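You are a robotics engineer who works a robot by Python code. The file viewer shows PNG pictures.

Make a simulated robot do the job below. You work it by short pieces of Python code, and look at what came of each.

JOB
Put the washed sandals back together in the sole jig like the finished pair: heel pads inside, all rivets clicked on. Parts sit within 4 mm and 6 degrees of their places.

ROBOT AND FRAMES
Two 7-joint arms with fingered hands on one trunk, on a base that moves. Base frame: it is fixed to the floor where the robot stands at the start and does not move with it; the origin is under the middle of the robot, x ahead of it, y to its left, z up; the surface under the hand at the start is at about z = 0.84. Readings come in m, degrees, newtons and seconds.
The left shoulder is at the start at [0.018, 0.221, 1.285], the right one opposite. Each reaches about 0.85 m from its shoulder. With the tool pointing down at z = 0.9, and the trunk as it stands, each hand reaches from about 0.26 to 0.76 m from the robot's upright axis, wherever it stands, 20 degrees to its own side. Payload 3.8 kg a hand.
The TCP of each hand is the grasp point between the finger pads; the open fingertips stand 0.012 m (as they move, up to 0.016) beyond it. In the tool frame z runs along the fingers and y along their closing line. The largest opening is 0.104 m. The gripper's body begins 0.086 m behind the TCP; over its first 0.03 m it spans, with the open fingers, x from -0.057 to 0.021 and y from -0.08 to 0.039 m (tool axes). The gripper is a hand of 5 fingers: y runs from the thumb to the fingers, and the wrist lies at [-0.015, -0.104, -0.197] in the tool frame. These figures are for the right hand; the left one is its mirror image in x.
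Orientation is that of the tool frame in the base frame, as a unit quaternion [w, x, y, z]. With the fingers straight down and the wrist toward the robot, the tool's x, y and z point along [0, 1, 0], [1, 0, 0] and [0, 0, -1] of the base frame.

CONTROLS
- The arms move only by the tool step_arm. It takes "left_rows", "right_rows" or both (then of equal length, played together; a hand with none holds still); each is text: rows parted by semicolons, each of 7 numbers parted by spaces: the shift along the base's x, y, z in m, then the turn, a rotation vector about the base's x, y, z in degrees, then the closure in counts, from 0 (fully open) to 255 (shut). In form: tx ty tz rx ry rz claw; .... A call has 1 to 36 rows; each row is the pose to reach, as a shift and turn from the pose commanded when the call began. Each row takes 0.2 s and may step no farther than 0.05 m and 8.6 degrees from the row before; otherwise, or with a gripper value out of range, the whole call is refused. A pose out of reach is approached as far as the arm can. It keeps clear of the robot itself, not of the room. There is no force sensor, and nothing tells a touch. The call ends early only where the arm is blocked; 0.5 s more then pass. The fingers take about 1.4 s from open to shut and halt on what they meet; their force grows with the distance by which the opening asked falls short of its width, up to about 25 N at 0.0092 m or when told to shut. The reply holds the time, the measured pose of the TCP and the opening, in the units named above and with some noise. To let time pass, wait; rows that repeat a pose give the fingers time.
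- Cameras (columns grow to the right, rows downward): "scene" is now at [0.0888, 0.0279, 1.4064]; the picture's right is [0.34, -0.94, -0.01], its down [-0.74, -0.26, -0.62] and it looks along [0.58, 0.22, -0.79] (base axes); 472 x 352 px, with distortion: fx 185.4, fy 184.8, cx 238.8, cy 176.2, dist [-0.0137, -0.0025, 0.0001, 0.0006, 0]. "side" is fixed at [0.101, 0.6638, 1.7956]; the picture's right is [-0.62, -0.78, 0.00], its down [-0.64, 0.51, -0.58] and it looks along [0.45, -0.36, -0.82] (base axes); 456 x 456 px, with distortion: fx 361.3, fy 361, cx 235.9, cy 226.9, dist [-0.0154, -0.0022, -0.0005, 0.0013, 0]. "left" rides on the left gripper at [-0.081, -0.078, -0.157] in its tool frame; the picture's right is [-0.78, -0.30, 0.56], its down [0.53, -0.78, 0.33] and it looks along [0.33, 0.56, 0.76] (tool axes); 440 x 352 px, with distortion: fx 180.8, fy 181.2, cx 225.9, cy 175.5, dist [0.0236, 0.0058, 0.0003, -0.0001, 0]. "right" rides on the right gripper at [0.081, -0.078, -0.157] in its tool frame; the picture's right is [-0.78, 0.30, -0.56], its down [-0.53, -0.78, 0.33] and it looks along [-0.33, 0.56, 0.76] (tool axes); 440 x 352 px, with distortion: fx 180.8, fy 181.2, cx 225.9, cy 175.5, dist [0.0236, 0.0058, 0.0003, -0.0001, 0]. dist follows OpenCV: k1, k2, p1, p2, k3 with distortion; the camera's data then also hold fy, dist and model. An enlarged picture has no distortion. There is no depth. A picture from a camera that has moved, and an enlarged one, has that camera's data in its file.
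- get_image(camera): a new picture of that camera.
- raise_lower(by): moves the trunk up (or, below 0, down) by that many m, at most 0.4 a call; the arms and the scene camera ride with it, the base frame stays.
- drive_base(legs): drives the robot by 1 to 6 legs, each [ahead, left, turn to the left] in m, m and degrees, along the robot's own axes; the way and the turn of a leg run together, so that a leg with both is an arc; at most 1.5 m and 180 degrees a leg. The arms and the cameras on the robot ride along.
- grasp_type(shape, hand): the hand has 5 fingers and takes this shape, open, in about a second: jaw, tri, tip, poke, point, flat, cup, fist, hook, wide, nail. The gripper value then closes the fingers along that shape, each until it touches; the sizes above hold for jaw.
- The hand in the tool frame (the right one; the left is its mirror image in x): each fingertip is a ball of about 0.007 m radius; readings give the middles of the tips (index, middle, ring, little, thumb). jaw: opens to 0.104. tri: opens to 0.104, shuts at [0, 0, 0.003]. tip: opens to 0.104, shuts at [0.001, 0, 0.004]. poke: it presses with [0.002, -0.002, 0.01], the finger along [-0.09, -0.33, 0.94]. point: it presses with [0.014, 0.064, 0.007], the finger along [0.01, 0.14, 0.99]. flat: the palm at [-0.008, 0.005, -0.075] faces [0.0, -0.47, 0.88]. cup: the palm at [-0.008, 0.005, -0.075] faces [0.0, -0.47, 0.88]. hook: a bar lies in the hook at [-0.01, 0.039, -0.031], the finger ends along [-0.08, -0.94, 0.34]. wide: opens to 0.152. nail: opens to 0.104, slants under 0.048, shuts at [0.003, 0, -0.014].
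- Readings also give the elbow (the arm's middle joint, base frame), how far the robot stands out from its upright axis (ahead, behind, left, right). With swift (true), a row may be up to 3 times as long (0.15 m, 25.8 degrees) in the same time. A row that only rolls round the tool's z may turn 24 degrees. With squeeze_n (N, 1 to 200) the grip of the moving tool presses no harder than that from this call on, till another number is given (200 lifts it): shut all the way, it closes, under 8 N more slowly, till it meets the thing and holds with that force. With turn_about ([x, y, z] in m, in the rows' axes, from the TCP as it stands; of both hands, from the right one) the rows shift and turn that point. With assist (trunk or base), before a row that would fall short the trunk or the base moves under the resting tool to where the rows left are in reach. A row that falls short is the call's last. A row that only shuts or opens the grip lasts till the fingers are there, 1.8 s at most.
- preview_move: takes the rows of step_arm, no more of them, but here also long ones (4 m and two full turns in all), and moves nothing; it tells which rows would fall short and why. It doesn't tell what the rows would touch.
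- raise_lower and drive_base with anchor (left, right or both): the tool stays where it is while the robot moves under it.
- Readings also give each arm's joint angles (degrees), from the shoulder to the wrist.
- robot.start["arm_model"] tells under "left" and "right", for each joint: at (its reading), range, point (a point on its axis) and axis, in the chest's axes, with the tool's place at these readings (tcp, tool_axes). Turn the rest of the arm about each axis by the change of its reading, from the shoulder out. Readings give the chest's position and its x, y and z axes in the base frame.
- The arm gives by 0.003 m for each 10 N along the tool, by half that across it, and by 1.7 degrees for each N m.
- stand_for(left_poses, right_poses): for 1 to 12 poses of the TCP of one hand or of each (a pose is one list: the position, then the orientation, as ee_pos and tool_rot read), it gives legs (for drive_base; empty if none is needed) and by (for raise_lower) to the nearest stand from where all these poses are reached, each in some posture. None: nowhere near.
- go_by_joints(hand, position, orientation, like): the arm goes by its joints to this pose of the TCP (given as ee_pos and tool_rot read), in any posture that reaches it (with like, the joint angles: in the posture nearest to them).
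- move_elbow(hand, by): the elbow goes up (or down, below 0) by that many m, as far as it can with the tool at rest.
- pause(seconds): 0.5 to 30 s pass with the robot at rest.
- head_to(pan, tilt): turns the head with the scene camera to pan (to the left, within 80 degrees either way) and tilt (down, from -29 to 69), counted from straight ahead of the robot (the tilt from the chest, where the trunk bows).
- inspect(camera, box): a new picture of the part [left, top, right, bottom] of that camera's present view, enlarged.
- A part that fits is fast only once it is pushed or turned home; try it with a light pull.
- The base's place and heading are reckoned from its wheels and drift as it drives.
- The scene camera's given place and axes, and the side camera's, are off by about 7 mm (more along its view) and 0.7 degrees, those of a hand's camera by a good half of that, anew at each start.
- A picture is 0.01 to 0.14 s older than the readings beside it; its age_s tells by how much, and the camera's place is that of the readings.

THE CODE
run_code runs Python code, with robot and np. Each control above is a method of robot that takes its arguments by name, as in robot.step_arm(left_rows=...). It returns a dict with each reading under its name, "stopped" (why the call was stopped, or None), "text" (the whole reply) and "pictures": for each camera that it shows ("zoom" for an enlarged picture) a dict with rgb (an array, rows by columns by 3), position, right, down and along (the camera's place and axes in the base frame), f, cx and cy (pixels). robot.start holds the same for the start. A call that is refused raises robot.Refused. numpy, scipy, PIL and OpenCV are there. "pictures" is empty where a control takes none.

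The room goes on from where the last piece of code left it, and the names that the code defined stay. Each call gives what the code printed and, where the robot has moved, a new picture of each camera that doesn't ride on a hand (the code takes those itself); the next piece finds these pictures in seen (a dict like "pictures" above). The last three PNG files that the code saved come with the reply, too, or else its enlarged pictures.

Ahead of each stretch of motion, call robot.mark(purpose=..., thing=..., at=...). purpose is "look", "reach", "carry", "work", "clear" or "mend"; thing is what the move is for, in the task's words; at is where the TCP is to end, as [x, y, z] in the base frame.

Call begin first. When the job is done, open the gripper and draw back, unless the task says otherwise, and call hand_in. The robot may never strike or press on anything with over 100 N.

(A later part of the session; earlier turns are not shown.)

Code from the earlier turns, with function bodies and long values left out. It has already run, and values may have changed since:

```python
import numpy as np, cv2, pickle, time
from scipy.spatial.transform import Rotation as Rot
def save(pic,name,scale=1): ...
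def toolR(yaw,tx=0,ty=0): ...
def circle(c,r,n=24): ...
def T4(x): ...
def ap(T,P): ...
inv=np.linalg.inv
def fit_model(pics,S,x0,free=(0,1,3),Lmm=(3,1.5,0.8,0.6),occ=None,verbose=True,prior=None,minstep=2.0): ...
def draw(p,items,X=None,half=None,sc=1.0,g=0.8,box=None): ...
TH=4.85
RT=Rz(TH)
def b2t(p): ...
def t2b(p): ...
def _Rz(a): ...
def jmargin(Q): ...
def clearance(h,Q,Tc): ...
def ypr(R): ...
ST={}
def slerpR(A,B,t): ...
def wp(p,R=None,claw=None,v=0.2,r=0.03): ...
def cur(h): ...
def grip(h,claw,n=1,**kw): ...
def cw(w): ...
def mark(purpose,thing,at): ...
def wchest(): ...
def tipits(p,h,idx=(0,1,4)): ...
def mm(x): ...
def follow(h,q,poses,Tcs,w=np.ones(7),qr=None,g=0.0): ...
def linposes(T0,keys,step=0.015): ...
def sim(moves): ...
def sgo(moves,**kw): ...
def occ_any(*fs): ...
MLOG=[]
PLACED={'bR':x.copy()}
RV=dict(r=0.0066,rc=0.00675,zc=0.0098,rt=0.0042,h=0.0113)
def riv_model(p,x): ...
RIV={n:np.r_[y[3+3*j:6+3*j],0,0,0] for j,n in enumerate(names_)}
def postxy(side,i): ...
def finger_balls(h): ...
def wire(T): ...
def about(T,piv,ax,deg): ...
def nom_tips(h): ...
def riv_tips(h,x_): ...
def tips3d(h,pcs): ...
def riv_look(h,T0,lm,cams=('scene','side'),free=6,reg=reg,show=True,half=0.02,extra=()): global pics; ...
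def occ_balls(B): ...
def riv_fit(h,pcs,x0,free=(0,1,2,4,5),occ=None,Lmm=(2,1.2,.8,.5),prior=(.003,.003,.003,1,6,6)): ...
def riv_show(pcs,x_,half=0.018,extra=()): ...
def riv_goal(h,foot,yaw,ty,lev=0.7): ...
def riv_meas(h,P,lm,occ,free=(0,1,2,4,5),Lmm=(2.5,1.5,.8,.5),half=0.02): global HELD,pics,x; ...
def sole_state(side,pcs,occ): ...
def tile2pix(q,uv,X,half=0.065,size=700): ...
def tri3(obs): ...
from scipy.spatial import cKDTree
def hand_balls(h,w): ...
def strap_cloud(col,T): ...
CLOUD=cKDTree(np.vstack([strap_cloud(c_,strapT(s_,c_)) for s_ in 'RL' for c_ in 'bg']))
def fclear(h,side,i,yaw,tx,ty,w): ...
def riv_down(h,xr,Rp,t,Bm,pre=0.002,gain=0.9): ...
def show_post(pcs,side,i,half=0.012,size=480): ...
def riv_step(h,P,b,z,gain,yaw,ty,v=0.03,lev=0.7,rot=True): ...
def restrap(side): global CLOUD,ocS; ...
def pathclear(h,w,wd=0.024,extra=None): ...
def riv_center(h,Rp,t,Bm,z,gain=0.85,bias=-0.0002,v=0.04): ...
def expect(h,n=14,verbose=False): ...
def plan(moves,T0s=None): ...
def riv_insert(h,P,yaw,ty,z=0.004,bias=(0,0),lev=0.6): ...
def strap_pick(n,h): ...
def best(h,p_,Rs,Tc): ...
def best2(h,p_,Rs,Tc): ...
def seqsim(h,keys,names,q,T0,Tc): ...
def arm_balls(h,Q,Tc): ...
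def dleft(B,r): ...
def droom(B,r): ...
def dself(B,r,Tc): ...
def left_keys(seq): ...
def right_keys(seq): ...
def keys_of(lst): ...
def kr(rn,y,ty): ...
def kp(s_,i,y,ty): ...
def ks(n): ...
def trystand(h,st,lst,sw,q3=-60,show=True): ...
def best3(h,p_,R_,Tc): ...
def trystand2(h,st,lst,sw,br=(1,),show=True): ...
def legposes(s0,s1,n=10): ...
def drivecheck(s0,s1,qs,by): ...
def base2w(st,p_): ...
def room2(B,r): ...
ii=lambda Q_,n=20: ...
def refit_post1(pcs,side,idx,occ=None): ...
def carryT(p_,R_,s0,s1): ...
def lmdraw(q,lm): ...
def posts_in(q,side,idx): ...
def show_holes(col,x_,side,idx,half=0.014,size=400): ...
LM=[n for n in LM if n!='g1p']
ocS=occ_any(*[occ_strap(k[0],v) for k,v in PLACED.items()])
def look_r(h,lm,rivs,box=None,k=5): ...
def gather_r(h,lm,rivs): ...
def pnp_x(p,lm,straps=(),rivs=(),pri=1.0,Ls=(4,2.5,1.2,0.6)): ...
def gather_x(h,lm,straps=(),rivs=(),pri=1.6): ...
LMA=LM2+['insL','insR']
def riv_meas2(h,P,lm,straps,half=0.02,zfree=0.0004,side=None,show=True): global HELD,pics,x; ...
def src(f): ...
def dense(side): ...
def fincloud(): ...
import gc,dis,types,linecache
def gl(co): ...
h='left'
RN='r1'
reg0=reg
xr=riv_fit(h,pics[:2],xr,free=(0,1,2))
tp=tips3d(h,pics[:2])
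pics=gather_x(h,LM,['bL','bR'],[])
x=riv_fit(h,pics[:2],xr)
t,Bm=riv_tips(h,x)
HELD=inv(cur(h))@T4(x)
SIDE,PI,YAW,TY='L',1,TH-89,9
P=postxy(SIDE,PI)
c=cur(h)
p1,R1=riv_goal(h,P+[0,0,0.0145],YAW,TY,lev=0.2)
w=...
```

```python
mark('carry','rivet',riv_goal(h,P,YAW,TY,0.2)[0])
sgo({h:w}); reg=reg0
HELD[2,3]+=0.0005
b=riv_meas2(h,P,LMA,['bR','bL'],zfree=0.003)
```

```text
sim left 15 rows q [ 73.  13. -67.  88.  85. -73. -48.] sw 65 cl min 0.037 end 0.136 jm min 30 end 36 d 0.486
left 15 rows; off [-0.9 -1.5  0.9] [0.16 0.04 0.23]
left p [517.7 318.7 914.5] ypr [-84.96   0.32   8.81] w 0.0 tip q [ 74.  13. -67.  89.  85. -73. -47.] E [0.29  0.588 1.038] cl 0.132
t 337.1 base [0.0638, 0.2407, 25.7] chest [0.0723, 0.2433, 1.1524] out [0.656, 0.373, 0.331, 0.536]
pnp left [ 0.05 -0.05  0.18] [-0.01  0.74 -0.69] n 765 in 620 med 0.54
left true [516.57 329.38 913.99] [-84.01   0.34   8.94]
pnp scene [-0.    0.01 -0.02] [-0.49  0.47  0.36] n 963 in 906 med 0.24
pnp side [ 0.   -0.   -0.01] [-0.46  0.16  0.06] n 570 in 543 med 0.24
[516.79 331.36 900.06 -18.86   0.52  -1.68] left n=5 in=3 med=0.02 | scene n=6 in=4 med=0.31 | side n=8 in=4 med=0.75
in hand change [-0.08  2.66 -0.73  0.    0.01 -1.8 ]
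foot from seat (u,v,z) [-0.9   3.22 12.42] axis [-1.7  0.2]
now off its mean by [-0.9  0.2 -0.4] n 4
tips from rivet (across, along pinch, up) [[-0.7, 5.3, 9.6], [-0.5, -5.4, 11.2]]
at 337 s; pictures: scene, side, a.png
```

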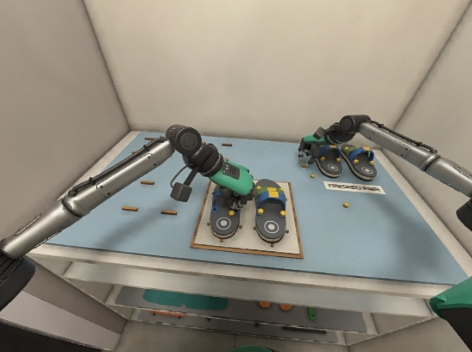

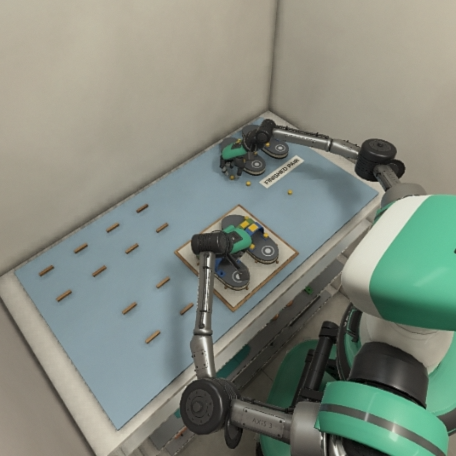

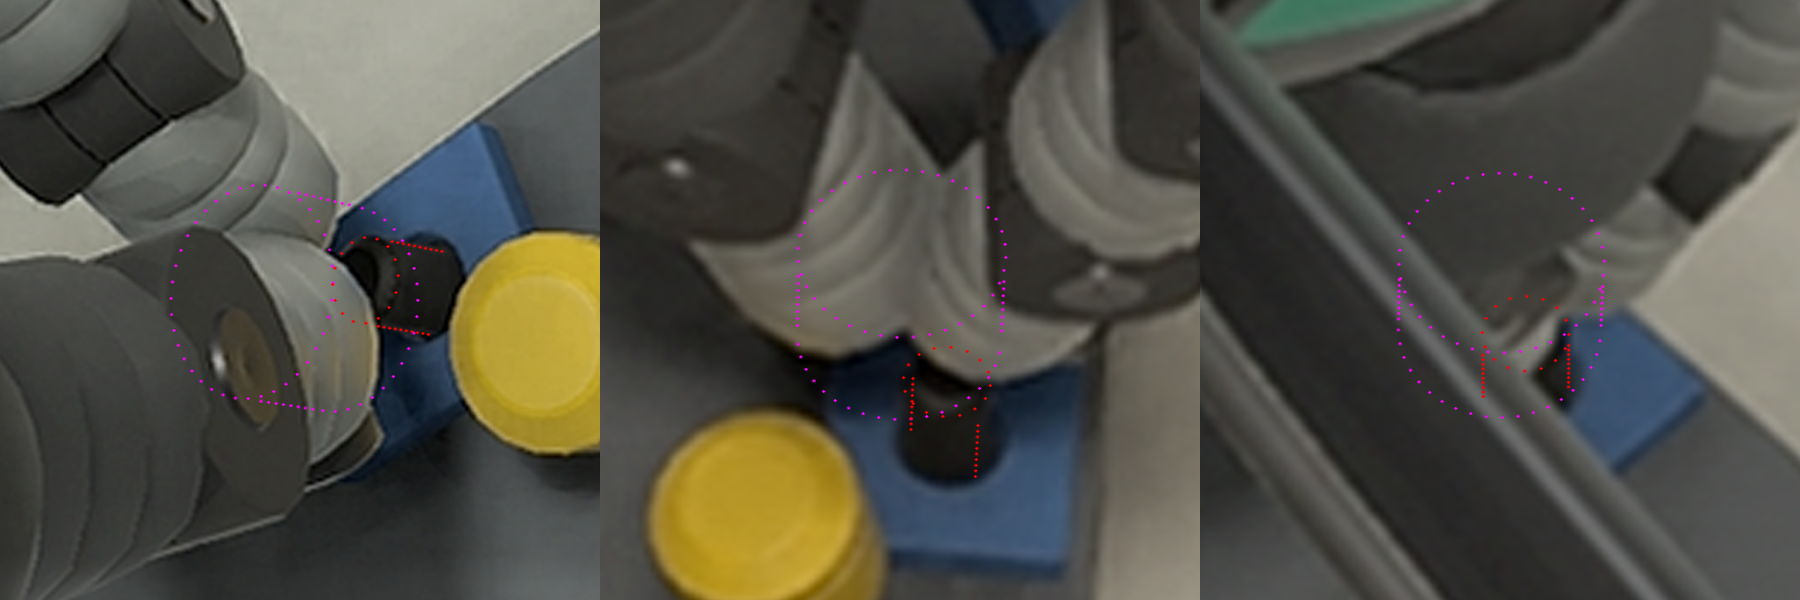

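```python
X=t2b([0.535,0.293,0.89])
out=[]
for q in pics:
    h_=0.04*q['f']/np.linalg.norm(q['Cc']-X); out.append(cv2.resize(draw(q,[],X=X,half=h_,sc=300/h_),(660,660)))
save(np.hstack(out),'a.png')
for k_ in ['code29']:
    pass
print(b2t(cur(h)[:3,3]))
```

```text
[0.5426 0.2845 0.914 ]
at 337 s; pictures: a.png
```

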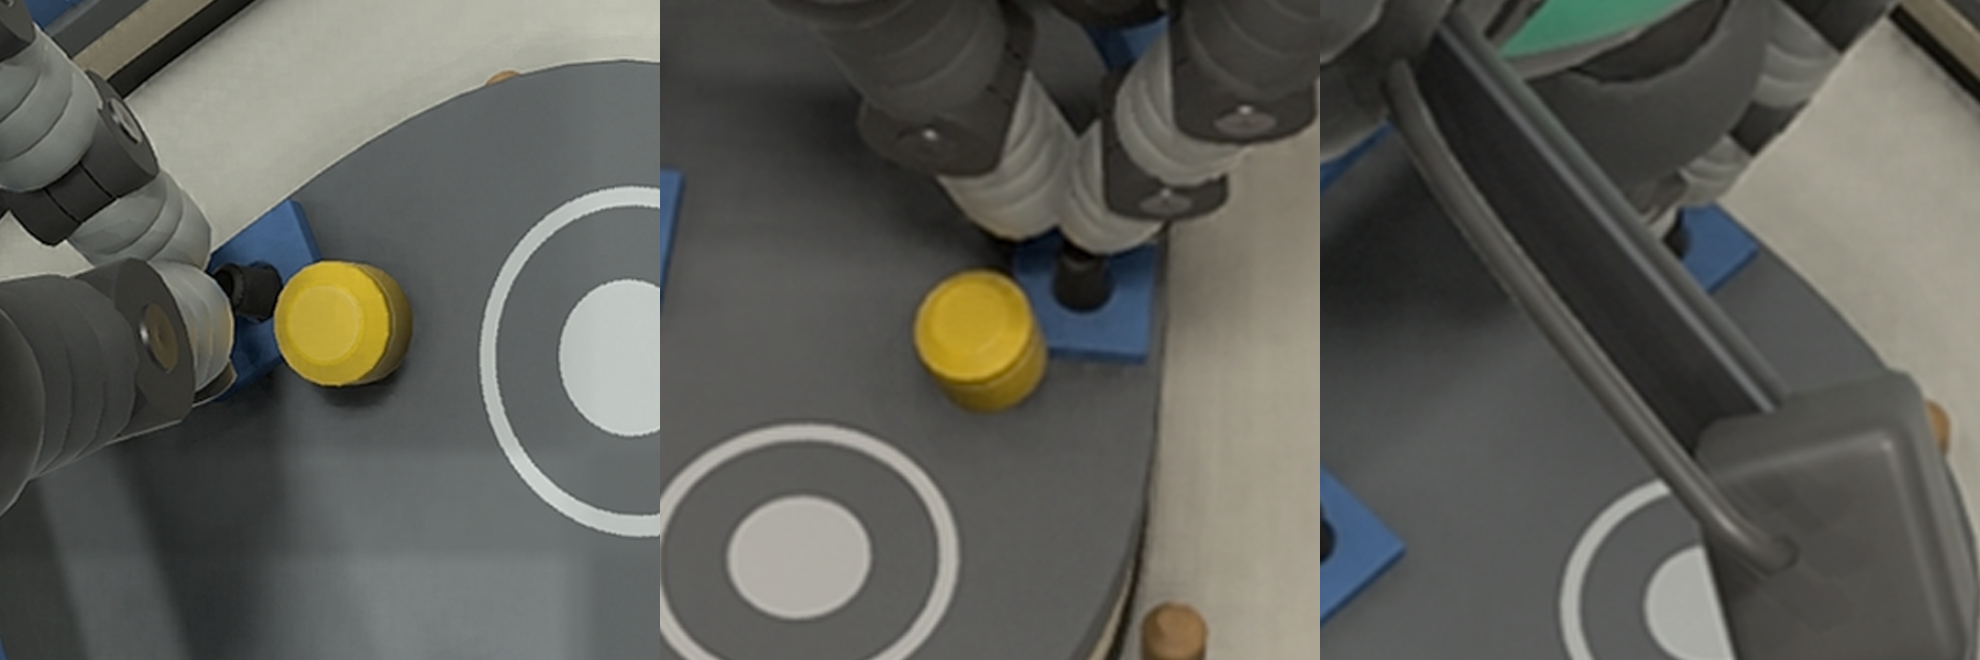

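```python
x0=np.r_[t2b([0.5325,0.2935,0.8862]),0,0,0]
best=None
for tl in([0,0],[-8,-8],[-8,8],[8,-8]):
    xx=x0.copy(); xx[4:]=tl
    xx=fit_model(pics[:2],riv_model,xx,free=(0,1,2,4,5),occ=occ_balls(finger_balls(h)(None)),Lmm=(3,2,1.2,.8,.5),prior=[.005,.005,.003,1,25,25])
    print((b2t(xx[:3])*1000).round(1),(np.degrees(np.arcsin(T4(xx)[:2,2]@RT[:2,:2]))).round(1))
xd=xx; riv_show(pics[:2],xd,0.018)
print(ST['left_opening'] if 'left_opening' in ST else [k for k in ST])
```

```text
[506.19 337.02 887.34   0.    -9.58 -13.3 ] left n=63 in=43 med=0.49 | scene n=68 in=66 med=0.19
[532.9 293.  887.3] [-12.2  10.7]
[506.21 337.   887.35   0.    -9.77 -13.45] left n=63 in=41 med=0.48 | scene n=69 in=66 med=0.20
[532.9 293.  887.3] [-12.4  10.9]
[506.2  337.   887.34   0.    -9.68 -13.35] left n=63 in=42 med=0.48 | scene n=68 in=65 med=0.20
[532.9 293.  887.3] [-12.3  10.8]
[506.19 337.02 887.34   0.    -9.57 -13.3 ] left n=63 in=43 med=0.49 | scene n=68 in=66 med=0.19
[532.9 293.  887.3] [-12.2  10.7]
['stopped', 'text', 't', 'left_ee_pos', 'left_tool_rot', 'left_grip_width', 'left_shape', 'left_fingertips', 'left_joint angles', 'left_elbow', 'right_ee_pos', 'right_tool_rot', 'right_grip_width', 'right_shape', 'right_fingertips', 'right_joint angles', 'right_elbow', 'trunk travel left (down, up)', 'robot x, y, heading', 'stands out', 'chest position', 'chest axes', 'head pan, tilt', 'arm_model', "left joints allow a turn about the tool's z of", "right joints allow a turn about the tool's z of"]
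at 337 s; pictures: a.png
```

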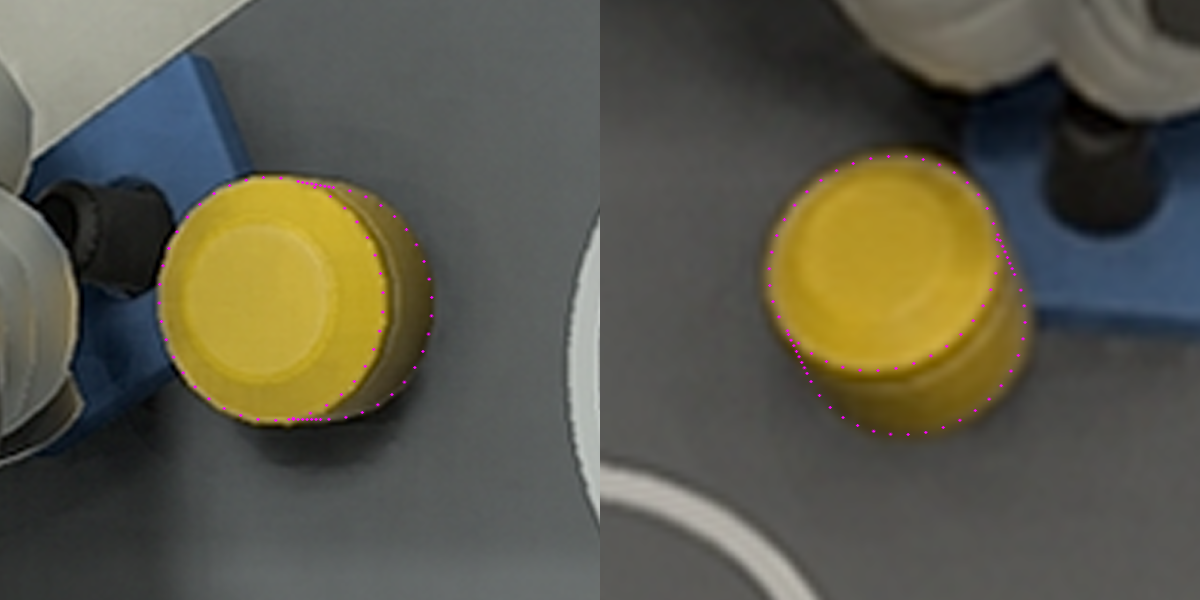

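```python
for i,m in enumerate(MLOG):
    z=m['rows'][-1][0][2]
    if z<0.868: print(i,m['h'],m['stand'],'goal z %.1f'%(z*1000),'true',None if m['true'] is None else ((b2t(m['true'][:3,3])*1000).round(1),ypr(m['true'][:3,:3]).round(1)),'read %.1f'%(m['read'][2,3]*1000))
for k_ in sorted([k_ for k_ in linecache.cache if k_.startswith('code')],key=lambda s:int(s[4:]))[:270]:
    t_=''.join(linecache.cache[k_][2])
    if 'def hand_balls' in t_: i_=t_.index('def hand_balls'); HB=(k_,t_[max(0,i_-900):i_+1800])
    if 'def nom_tips' in t_: i_=t_.index('def nom_tips'); NT=(k_,t_[i_:i_+500])
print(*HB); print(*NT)
```

```text
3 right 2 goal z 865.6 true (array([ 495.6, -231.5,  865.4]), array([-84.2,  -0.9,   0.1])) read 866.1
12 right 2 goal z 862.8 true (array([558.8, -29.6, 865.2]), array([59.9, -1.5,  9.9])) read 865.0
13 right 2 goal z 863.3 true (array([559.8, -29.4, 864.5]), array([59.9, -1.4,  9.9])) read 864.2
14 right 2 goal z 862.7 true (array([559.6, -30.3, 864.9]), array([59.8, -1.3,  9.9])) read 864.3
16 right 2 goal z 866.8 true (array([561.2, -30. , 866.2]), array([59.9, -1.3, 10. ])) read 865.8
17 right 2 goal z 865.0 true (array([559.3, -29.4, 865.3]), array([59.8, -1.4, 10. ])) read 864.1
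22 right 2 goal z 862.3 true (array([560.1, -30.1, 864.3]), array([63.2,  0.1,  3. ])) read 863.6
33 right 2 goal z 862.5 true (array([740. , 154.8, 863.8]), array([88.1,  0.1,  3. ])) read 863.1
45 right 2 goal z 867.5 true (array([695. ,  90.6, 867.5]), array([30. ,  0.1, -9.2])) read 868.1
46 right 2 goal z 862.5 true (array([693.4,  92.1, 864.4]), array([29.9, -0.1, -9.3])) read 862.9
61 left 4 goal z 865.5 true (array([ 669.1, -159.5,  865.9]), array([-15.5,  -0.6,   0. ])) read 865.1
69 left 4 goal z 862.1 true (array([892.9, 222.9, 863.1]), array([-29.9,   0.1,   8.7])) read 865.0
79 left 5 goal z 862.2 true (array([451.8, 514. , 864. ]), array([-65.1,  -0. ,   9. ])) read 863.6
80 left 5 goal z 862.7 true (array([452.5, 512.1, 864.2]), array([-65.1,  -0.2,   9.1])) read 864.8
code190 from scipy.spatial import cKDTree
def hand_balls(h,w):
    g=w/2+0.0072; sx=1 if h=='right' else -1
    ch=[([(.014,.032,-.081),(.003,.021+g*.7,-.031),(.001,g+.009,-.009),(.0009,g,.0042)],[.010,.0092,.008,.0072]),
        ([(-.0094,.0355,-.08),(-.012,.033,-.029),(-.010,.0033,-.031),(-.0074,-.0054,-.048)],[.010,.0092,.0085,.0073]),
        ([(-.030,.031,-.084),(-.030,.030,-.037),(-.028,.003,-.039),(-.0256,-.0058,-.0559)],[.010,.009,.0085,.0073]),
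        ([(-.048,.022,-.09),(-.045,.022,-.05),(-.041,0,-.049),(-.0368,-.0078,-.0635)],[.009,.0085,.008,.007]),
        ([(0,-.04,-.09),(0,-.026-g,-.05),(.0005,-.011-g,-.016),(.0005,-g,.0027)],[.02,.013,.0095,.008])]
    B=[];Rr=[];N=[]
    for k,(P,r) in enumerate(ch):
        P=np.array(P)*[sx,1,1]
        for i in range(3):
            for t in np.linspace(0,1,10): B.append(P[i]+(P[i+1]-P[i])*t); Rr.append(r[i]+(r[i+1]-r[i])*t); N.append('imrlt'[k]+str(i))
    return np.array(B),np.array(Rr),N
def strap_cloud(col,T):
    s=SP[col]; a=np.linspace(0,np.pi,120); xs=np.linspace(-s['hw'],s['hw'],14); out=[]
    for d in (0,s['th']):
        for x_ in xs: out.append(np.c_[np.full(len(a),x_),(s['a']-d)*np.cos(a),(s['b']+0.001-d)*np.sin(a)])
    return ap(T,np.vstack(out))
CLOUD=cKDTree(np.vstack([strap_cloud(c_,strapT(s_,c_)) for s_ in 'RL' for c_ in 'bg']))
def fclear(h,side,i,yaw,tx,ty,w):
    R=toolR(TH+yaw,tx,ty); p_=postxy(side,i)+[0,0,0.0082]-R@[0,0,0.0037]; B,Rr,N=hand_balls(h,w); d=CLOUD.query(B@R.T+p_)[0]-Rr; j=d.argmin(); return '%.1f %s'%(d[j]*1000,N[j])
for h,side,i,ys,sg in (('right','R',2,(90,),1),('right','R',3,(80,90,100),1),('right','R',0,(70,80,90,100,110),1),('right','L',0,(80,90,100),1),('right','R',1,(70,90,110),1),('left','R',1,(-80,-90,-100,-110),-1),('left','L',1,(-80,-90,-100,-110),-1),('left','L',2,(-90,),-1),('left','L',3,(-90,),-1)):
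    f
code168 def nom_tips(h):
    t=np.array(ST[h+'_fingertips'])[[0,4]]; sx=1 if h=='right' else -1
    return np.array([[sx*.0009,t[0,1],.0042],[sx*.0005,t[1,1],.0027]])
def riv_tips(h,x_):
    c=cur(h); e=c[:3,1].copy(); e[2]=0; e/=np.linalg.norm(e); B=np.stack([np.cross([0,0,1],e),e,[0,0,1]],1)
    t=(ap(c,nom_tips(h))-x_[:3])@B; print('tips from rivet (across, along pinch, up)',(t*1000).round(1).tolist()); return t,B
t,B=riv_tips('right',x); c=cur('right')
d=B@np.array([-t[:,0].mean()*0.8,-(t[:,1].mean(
at 337 s; pictures: none, as the robot has not moved
```

```python
ax=T4(xd)[:3,2]; w_=np.cross([0,0,1],ax); Rtl=Rot.from_rotvec(w_/np.linalg.norm(w_)*np.arccos(ax[2])).as_matrix()
# tab and post as points
Tb=T4(PLACED['bL']); Pp=postxy('L',1)
tabpts=np.array([Pp+t2b([a_,b_,0]) for a_ in np.linspace(-0.009,0.013,23) for b_ in np.linspace(-0.009,0.009,19)])
postpts=np.vstack([circle(Pp+[0,0,z_],0.003,16)[0] for z_ in np.linspace(0,0.008,9)])
KT=cKDTree(np.vstack([tabpts,postpts]))
def regrip_pose(yaw,tx,ty,zt=0.8952):
    R=Rtl@toolR(TH+yaw,tx,ty); mid=np.array([-0.0007,0,0.00345]); th=np.array([-0.0005,-0.0135,0.0027])
    s=(zt-(R@(th-mid))[2]-xd[2])/ax[2]; return xd[:3]+ax*s-R@mid,R,s
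for yaw in(-100,-110,-120,-130,-140):
  for ty in (3,9):
    p_,R,s=regrip_pose(yaw,-1.5,ty); o=[]
    for wd in(0.0129,0.022):
        B,Rr,N=hand_balls('left',wd); W=B@R.T+p_; d1=CLOUD.query(W)[0]-Rr; d2=KT.query(W)[0]-Rr
        o.append('strap %.1f %s tab %.1f %s idx z %.1f th z %.1f'%(d1.min()*1000,N[d1.argmin()],d2.min()*1000,N[d2.argmin()],(W[29,2]-0.8848)*1000,(W[-1,2]-0.8848)*1000))
    Q=follow('left',ST['left_joint angles'],linposes(cur(h),[(p_,R)])[0],wchest())
    print(yaw,ty,'grip at %.1f'%(s*1000),o,Q[-1][:7].round(),'jm %.0f'%jmargin(Q[-1]),'cl %.3f'%clearance('left',Q,wchest()).min(),(ypr(R)-[TH,0,0]).round(1))
for yw in(-89,-100,-110,-120,-130): print(yw,[fclear('left','L',1,yw,0,ty,w_) for ty in(9,14) for w_ in(.0125,.024)])
```

```text
Traceback (most recent call last):
  File "code297", line 16, in <module>
    Q=follow('left',ST['left_joint angles'],linposes(cur(h),[(p_,R)])[0],wchest())
                                            ~~~~~~~~^^^^^^^^^^^^^^^^^
  File "code43", line 3, in linposes
    out=[];idx=[]; p,R=T0
                   ^^^
ValueError: too many values to unpack (expected 2)
at 337 s; pictures: none, as the robot has not moved
```

```python
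c=cur(h)
for yaw in(-100,-110,-120,-130,-140):
  for ty in (3,9):
    p_,R,s=regrip_pose(yaw,-1.5,ty); o=[]
    for wd in(0.0129,0.022):
        B,Rr,N=hand_balls('left',wd); W=B@R.T+p_; d1=CLOUD.query(W)[0]-Rr; d2=KT.query(W)[0]-Rr
        o.append('strap %.1f %s tab %.1f %s idx z %.1f th z %.1f'%(d1.min()*1000,N[d1.argmin()],d2.min()*1000,N[d2.argmin()],(W[29,2]-0.8848)*1000,(W[-1,2]-0.8848)*1000))
    Q=follow('left',ST['left_joint angles'],linposes((c[:3,3],c[:3,:3]),[(p_,R)])[0],wchest())
    print(yaw,ty,'grip at %.1f'%(s*1000),o,Q[-1][:7].round(),'jm %.0f'%jmargin(Q[-1]),'cl %.3f'%clearance('left',Q,wchest()).min(),(ypr(R)-[TH,0,0]).round(1))
for yw in(-89,-100,-110,-120,-130): print(yw,[fclear('left','L',1,yw,0,ty,w_) for ty in(9,14) for w_ in(.0125,.024)])
```

```text
-100 3 grip at 9.8 ['strap 6.8 r1 tab 5.4 i2 idx z 13.5 th z 10.4', 'strap 6.8 r1 tab 6.5 i2 idx z 14.3 th z 9.6'] [ 65.  19. -62.  92.  94. -69. -69.] jm 42 cl 0.132 [-100.    -9.9   17. ]
-100 9 grip at 9.8 ['strap 11.1 r1 tab 5.4 i2 idx z 13.5 th z 10.4', 'strap 11.1 r1 tab 6.5 i2 idx z 14.3 th z 9.6'] [ 63.  22. -62.  97.  91. -64. -71.] jm 45 cl 0.125 [-99.5 -10.   22.9]
-110 3 grip at 9.2 ['strap 9.1 r1 tab 5.7 i2 idx z 12.3 th z 10.4', 'strap 9.1 r1 tab 7.3 i2 idx z 12.9 th z 9.8'] [ 67.  16. -62.  87.  97. -75. -79.] jm 39 cl 0.130 [-110.    -7.4   18.2]
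-110 9 grip at 9.2 ['strap 12.8 r1 tab 5.7 i2 idx z 12.3 th z 10.4', 'strap 12.8 r1 tab 7.2 i2 idx z 12.9 th z 9.8'] [ 65.  20. -62.  92.  95. -70. -82.] jm 43 cl 0.126 [-109.7   -7.4   24.2]
-120 3 grip at 8.5 ['strap 6.0 t1 tab 6.3 i2 idx z 11.0 th z 10.4', 'strap 3.8 t1 tab 8.4 i2 idx z 11.4 th z 10.0'] [ 70.  13. -63.  82.  99. -81. -89.] jm 34 cl 0.122 [-120.1   -4.6   19. ]
-120 9 grip at 8.5 ['strap 9.3 t1 tab 6.3 i2 idx z 11.0 th z 10.4', 'strap 7.0 t1 tab 8.4 i2 idx z 11.4 th z 10.0'] [ 67.  17. -62.  87.  98. -77. -91.] jm 38 cl 0.108 [-120.    -4.7   25. ]
-130 3 grip at 7.8 ['strap 0.7 t1 tab 6.7 t2 idx z 9.7 th z 10.4', 'strap -1.8 t1 tab 9.7 t2 idx z 9.8 th z 10.3'] [ 72.  10. -65.  77. 100. -87. -97.] jm 28 cl 0.125 [-130.2   -1.8   19.3]
-130 9 grip at 7.8 ['strap 3.8 t1 tab 6.8 t2 idx z 9.7 th z 10.4', 'strap 1.0 t1 tab 9.7 i2 idx z 9.8 th z 10.3'] [  69.   13.  -63.   82.  100.  -83. -100.] jm 32 cl 0.110 [-130.2   -1.8   25.3]
-140 3 grip at 7.1 ['strap -3.9 t1 tab 5.2 t2 idx z 8.3 th z 10.4', 'strap -7.0 t1 tab 7.8 t2 idx z 8.3 th z 10.5'] [  75.    7.  -66.   72.  100.  -92. -106.] jm 23 cl 0.128 [-140.3    1.1   19.1]
-140 9 grip at 7.1 ['strap -1.4 t1 tab 5.3 t2 idx z 8.4 th z 10.4', 'strap -4.4 t1 tab 7.8 t2 idx z 8.3 th z 10.5'] [  72.   10.  -64.   77.  101.  -89. -109.] jm 26 cl 0.114 [-140.4    1.1   25.1]
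-89 ['5.3 m1', '5.3 m1', '7.6 m1', '7.6 m1']
-100 ['1.9 t1', '1.0 t1', '5.3 t1', '4.2 t1']
-110 ['-4.2 t1', '-5.9 t1', '-0.8 t1', '-2.7 t1']
-120 ['-10.1 t1', '-10.3 t1', '-7.0 t1', '-9.6 t1']
-130 ['-11.6 t1', '-11.1 t1', '-10.6 t1', '-10.9 t1']
at 337 s; pictures: none, as the robot has not moved
```

```python
gp,Rg,s=regrip_pose(-124,-1.5,9); print(b2t(gp)*1000,s)
hov=gp+ax*0.0125; c=cur(h)
w=[wp((c[:3,3]+hov)/2+t2b([-0.003,0,0.0075]),slerpR(c[:3,:3],Rg,0.6),cw(0.020),v=0.05,r=0.004),wp(hov,Rg,cw(0.022),v=0.04)]
rivpts=ap(T4(xd),np.vstack([circle([0,0,z_],r_,16)[0] for z_,r_ in((0,.0068),(.005,.0068),(.009,.0068),(.0112,.0042),(.0112,0.001))]))
pathclear(h,w,0.02)
pl=plan({h:w})[h][1]; KR=cKDTree(np.vstack([rivpts,postpts]))
for r_ in pl:
    wd=max(0.0,0.104*(1-r_[2]/255)); o=[]
    for wd_ in(0,wd):
        B,Rr,N=hand_balls(h,wd_); o.append(round(float((KR.query(B@r_[1].T+r_[0])[0]-Rr).min()*1000),1))
    print(round(r_[2]),o,end='; ')
sim({h:w})
```

```text
[530.5575 295.1815 898.6494] 0.008229019770702886
clear [7.9, 8.6, 9.2, 9.8, 9.9, 9.2, 8.5, 8.4]
[[543, 285, 915], [540, 286, 916], [537, 288, 917], [534, 290, 919], [532, 292, 918], [530, 295, 914], [528, 297, 911], [528, 297, 911]]
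252 [7.3, 7.3]; 241 [7.4, 7.4]; 228 [7.9, 8.8]; 215 [8.8, 10.9]; 206 [8.2, 11.4]; 203 [5.4, 10.1]; 201 [2.8, 8.9]; 201 [2.3, 8.6]; sim left 8 rows q [ 69.  16. -62.  86.  99. -80. -94.] sw 60 cl min 0.121 end 0.121 jm min 35 end 35 d 0.493
at 337 s; pictures: none, as the robot has not moved
```

```python
mark('mend','rivet',gp)
sgo({h:w})
pics=gather_x(h,LMA,['bR','bL']); expect(h,verbose=True)
def tilt_meas(x0):
    xx=fit_model(pics[:2],riv_model,x0,free=(0,1,2,4,5),occ=occ_any(ocS,occ_balls(finger_balls(h)(None))),Lmm=(2,1.2,.8,.5),prior=[.002,.002,.001,1,4,4])
    print((b2t(xx[:3])*1000).round(1),(np.degrees(np.arcsin(T4(xx)[:2,2]@RT[:2,:2]))).round(1))
    c=cur(h); a_=T4(xx)[:3,2]; e=c[:3,1]-a_*(a_@c[:3,1]); e/=np.linalg.norm(e); B=np.stack([np.cross(a_,e),e,a_],1)
    t=(ap(c,nom_tips(h))-xx[:3])@B; print('tips in rivet frame (across, along pinch, up)',(t*1000).round(1).tolist(),'tip z over insole',((ap(c,nom_tips(h))[:,2]-0.8848)*1000).round(1))
    riv_show(pics,xx,0.03,tipits(pics[0],h,(0,4))); return xx,t,B
xd2,t,Bm=tilt_meas(xd)
```

```text
sim left 8 rows q [ 69.  16. -62.  86.  99. -80. -94.] sw 60 cl min 0.121 end 0.121 jm min 35 end 35 d 0.493
left 8 rows; off [-0.6  0.7 -2.4] [-0.29  0.14 -0.57]
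left p [501.6 331.3 908.8] ypr [-120.63   -3.92   25.14] w 20.9 tip q [ 68.  15. -61.  86.  99. -81. -94.] E [0.272 0.595 1.014] cl 0.119
t 339.1 base [0.0638, 0.2407, 25.7] chest [0.0722, 0.2433, 1.1524] out [0.656, 0.372, 0.349, 0.536]
pnp left [0.09 0.06 0.02] [0.01 0.66 0.5 ] n 487 in 394 med 0.44
left true [499.77 341.75 909.13] [-119.64   -3.91   25.09]
pnp scene [-0.    0.01 -0.01] [-0.44  0.45  0.33] n 868 in 828 med 0.27
pnp side [ 0.   -0.   -0.02] [-0.46  0.09  0.03] n 742 in 701 med 0.25
now off its mean by [-0.8  0.5 -1.1] n 5
[506.71 336.34 886.77   0.   -11.39 -13.71] left n=70 in=59 med=0.22
[533.3 292.3 886.8] [-12.4  12.5]
tips in rivet frame (across, along pinch, up) [[-1.9, 17.4, 19.9], [-1.7, -19.2, 21.0]] tip z over insole [21.3 20.4]
at 339 s; pictures: scene, side, a.png
```

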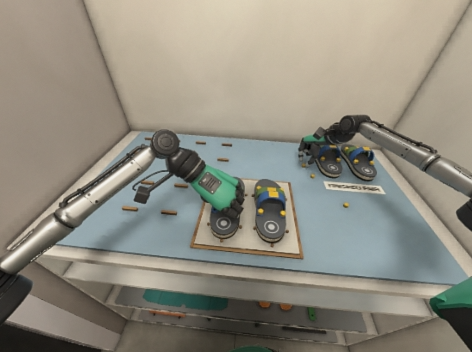

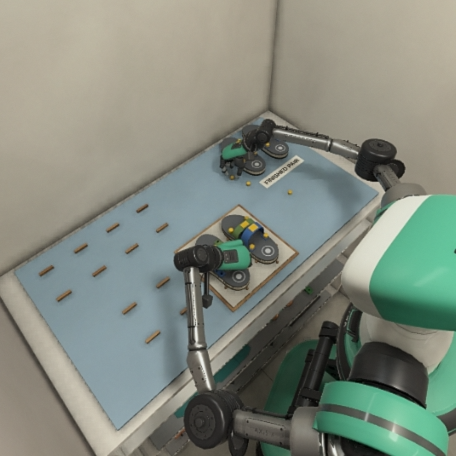

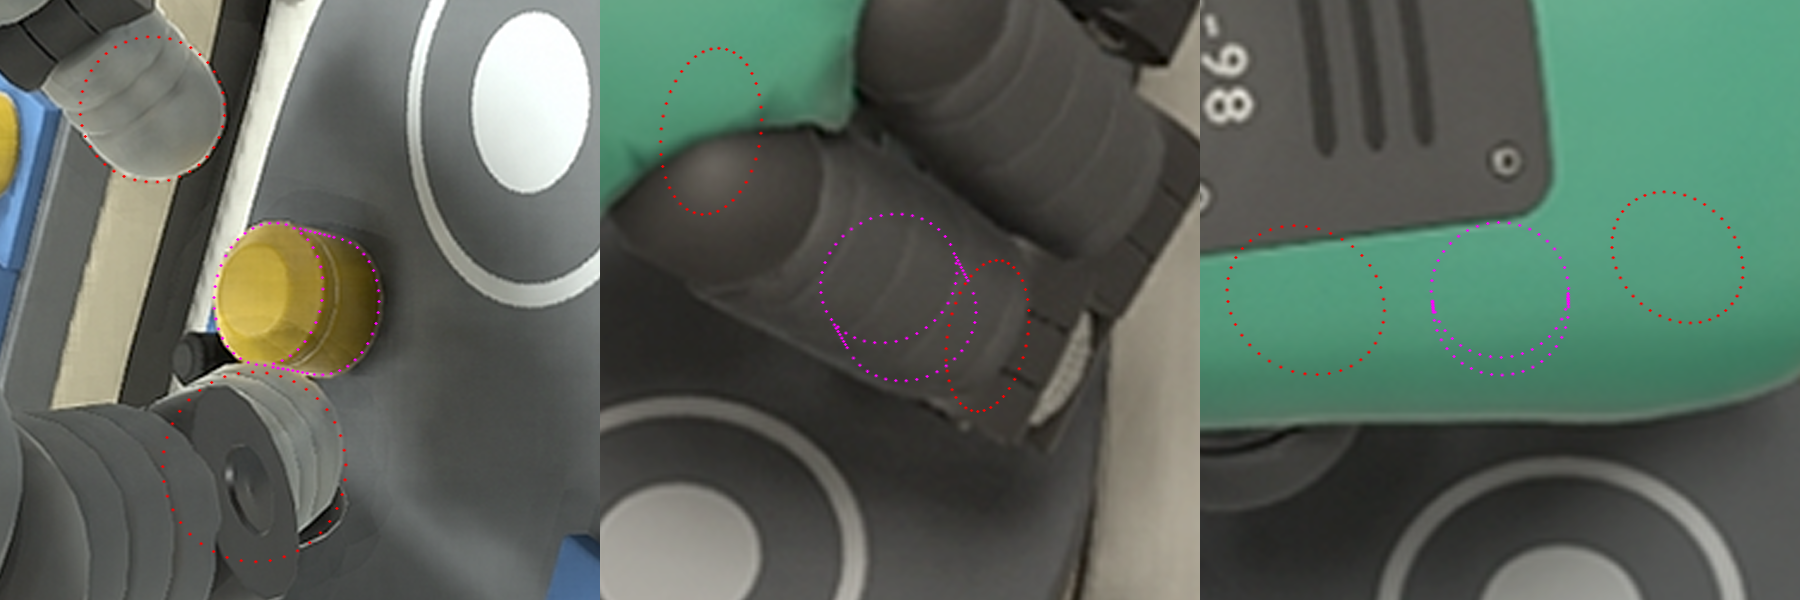

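```python
c=cur(h); d_=-Bm@np.array([t[:,0].mean()+0.0001,t[:,1].mean()+0.0005,0]); dz=t[:,2].mean()-0.0078
w=[wp(c[:3,3]+d_-Bm[:,2]*dz*0.35,Rg,None,v=0.03,r=0.002),wp(c[:3,3]+d_-Bm[:,2]*dz,Rg,None,v=0.03)]
sgo({h:w})
pics=gather_x(h,LMA,['bR','bL']); expect(h,verbose=True)
xd3,t,Bm=tilt_meas(xd2)
```

```text
sim left 5 rows q [ 67.  15. -62.  85.  98. -80. -95.] sw 59 cl min 0.107 end 0.107 jm min 34 end 35 d 0.498
left 5 rows; off [-0.9  1.1  2.2] [ 0.37 -0.17  0.09]
left p [504.8 328.7 899.5] ypr [-120.2    -3.1    25.24] w 21.3 tip q [ 68.  15. -63.  85.  98. -79. -94.] E [0.271 0.598 1.014] cl 0.111
t 340.5 base [0.0637, 0.2407, 25.7] chest [0.0728, 0.243, 1.153] out [0.656, 0.372, 0.347, 0.535]
pnp left [0.11 0.05 0.01] [ 0.16  0.41 -0.53] n 477 in 378 med 0.37
left true [503.15 338.88 898.86] [-119.21   -3.11   25.18]
pnp scene [-0.01  0.   -0.01] [-0.62  0.41  0.53] n 841 in 801 med 0.29
pnp side [ 0.    0.   -0.02] [-0.49  0.23  0.12] n 740 in 704 med 0.24
now off its mean by [-0.5  0.6  0.8] n 6
[506.94 336.19 886.55   0.   -11.18 -13.28] left n=70 in=57 med=0.35
[533.5 292.1 886.5] [-12.   12.3]
tips in rivet frame (across, along pinch, up) [[-1.1, 17.6, 8.7], [-0.9, -18.3, 10.5]] tip z over insole [10.8 10.4]
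at 341 s; pictures: scene, side, a.png
```

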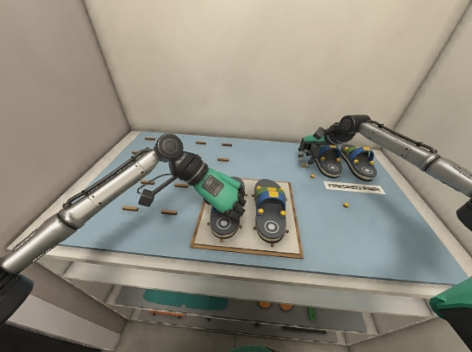

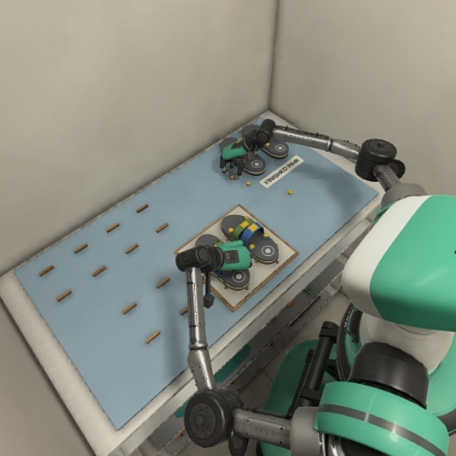

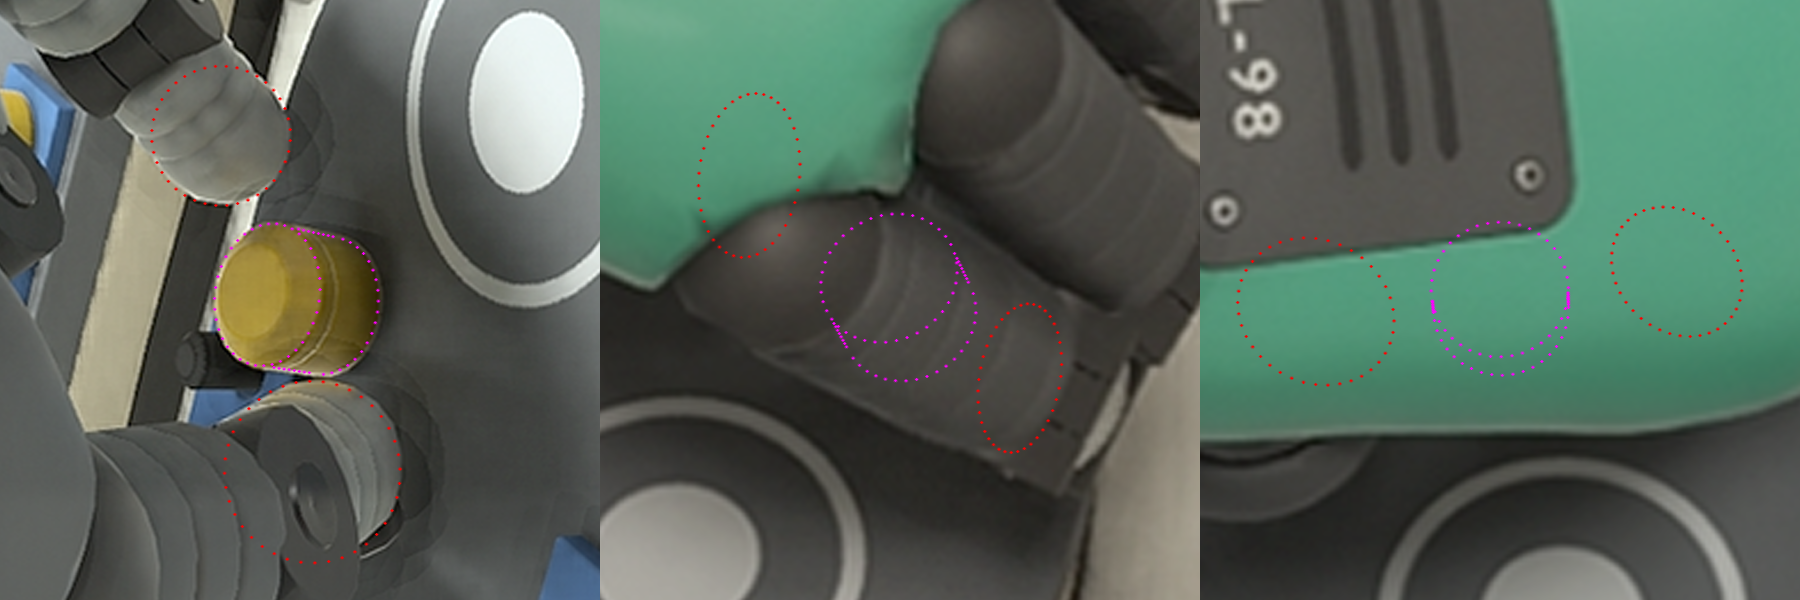

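```python
c=cur(h); d_=-Bm@np.array([t[:,0].mean()-0.0001,t[:,1].mean()+0.0003,0]); p1=c[:3,3]+d_; p1[2]=c[2,3]-0.0003
print((p1-expect(h)[:3,3])@Bm*1000)
sgo({h:[wp(p1,Rg,None,v=0.015)]})
pics=gather_x(h,LMA,['bR','bL']); expect(h,verbose=True)
xd3,t,Bm=tilt_meas(xd2)
```

```text
[ 0.4766 -0.1798  0.4037]
sim left 2 rows q [ 68.  15. -63.  85.  99. -79. -95.] sw 60 cl min 0.108 end 0.108 jm min 36 end 36 d 0.498
left 2 rows; off [-0.9  0.2 -0.4] [-0.07  0.21  0.22]
left p [504.8 328.3 898.9] ypr [-119.94   -3.66   25.13] w 22.7 tip q [ 68.  15. -63.  85.  99. -79. -95.] E [0.272 0.594 1.011] cl 0.110
t 341.1 base [0.0638, 0.2407, 25.7] chest [0.073, 0.2428, 1.1529] out [0.656, 0.372, 0.347, 0.536]
pnp left [ 0.1  -0.    0.05] [0.87 0.91 0.2 ] n 449 in 359 med 0.48
left true [503.92 338.96 899.09] [-118.95   -3.67   25.13]
pnp scene [-0.01  0.01 -0.01] [-0.56  0.51  0.5 ] n 841 in 801 med 0.26
pnp side [ 0.    0.   -0.02] [-0.48  0.18  0.09] n 745 in 709 med 0.25
now off its mean by [-0.   0.6  0.2] n 7
[506.99 336.18 886.63   0.   -11.54 -13.93] left n=70 in=59 med=0.28
[533.6 292.1 886.6] [-12.6  12.7]
tips in rivet frame (across, along pinch, up) [[-0.4, 17.2, 8.9], [-0.2, -19.4, 10.3]] tip z over insole [11.2 10.4]
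at 341 s; pictures: scene, side, a.png
```

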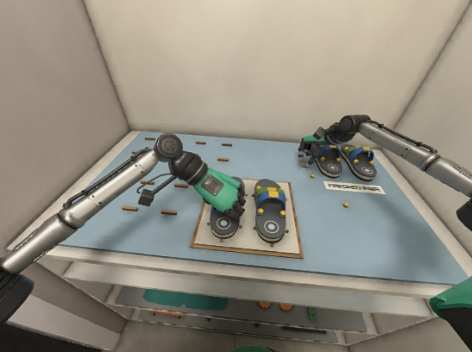

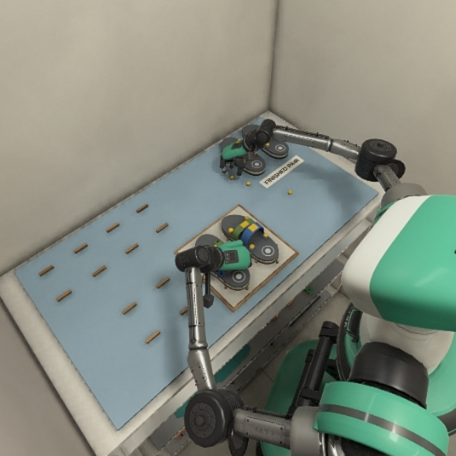

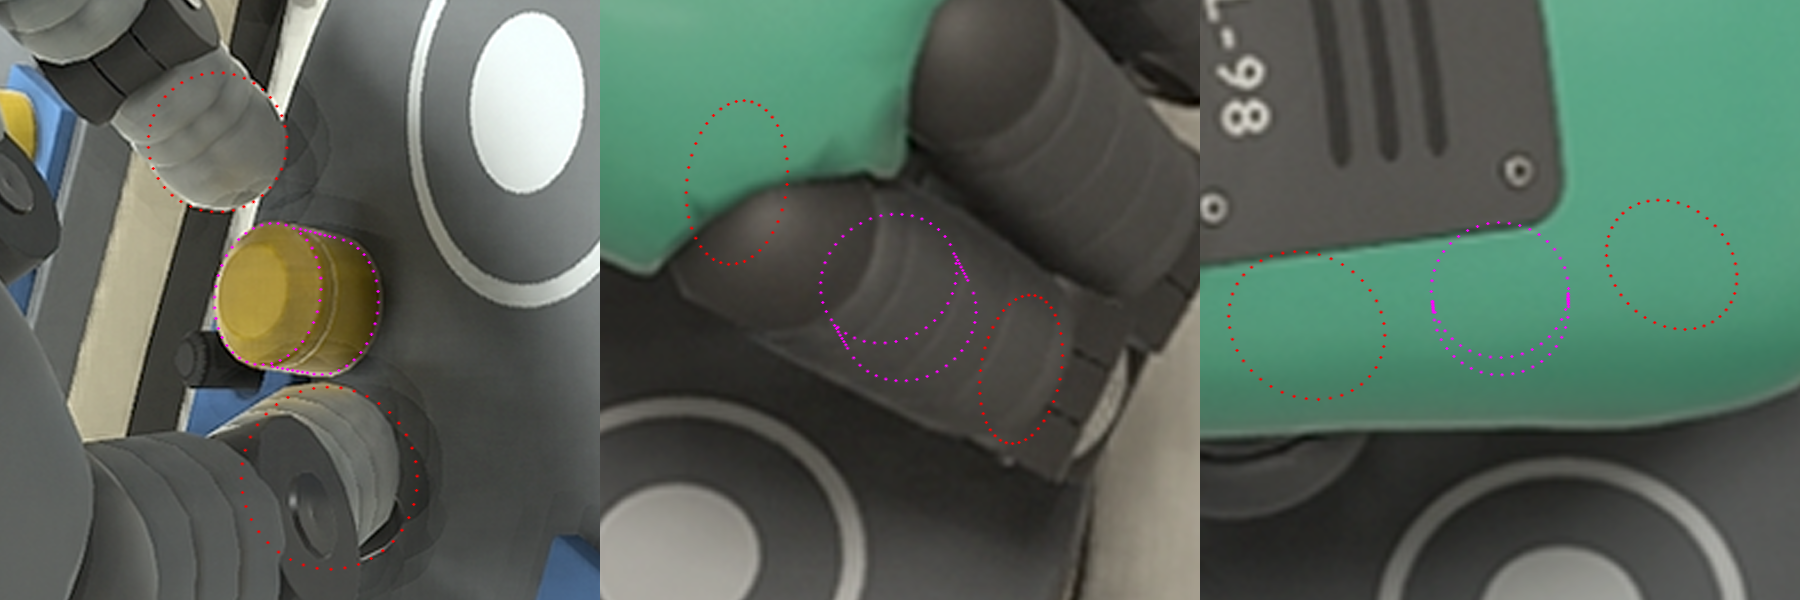

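```python
grip(h,255,squeeze_n=4)
pics=gather_x(h,LMA,['bR','bL']); expect(h,verbose=True)
x,t,Bm=tilt_meas(xd3)
```

```text
left w 9.6 [[-1.1, 10.0, 3.9], [8.7, -2.3, -48.4], [25.2, -7.3, -57.3], [36.1, -7.0, -63.7], [0.5, -14.6, 2.7]]
pnp left [ 0.08 -0.02  0.06] [-1.07  0.52  0.96] n 463 in 385 med 0.37
left true [504.27 338.75 898.5 ] [-118.99   -3.72   25.16]
pnp scene [-0.01  0.01 -0.01] [-0.49  0.54  0.48] n 851 in 812 med 0.26
pnp side [ 0.    0.   -0.01] [-0.46  0.24  0.11] n 756 in 714 med 0.24
now off its mean by [ 0.1  0.4 -0. ] n 7
[507.35 337.56 886.62   0.   -11.77 -12.71] left n=45 in=43 med=0.23
[534.1 293.5 886.6] [-11.4  12.8]
tips in rivet frame (across, along pinch, up) [[0.0, 11.3, 7.9], [0.2, -13.3, 9.6]] tip z over insole [10.2 10.1]
at 342 s; pictures: scene, side, a.png
```

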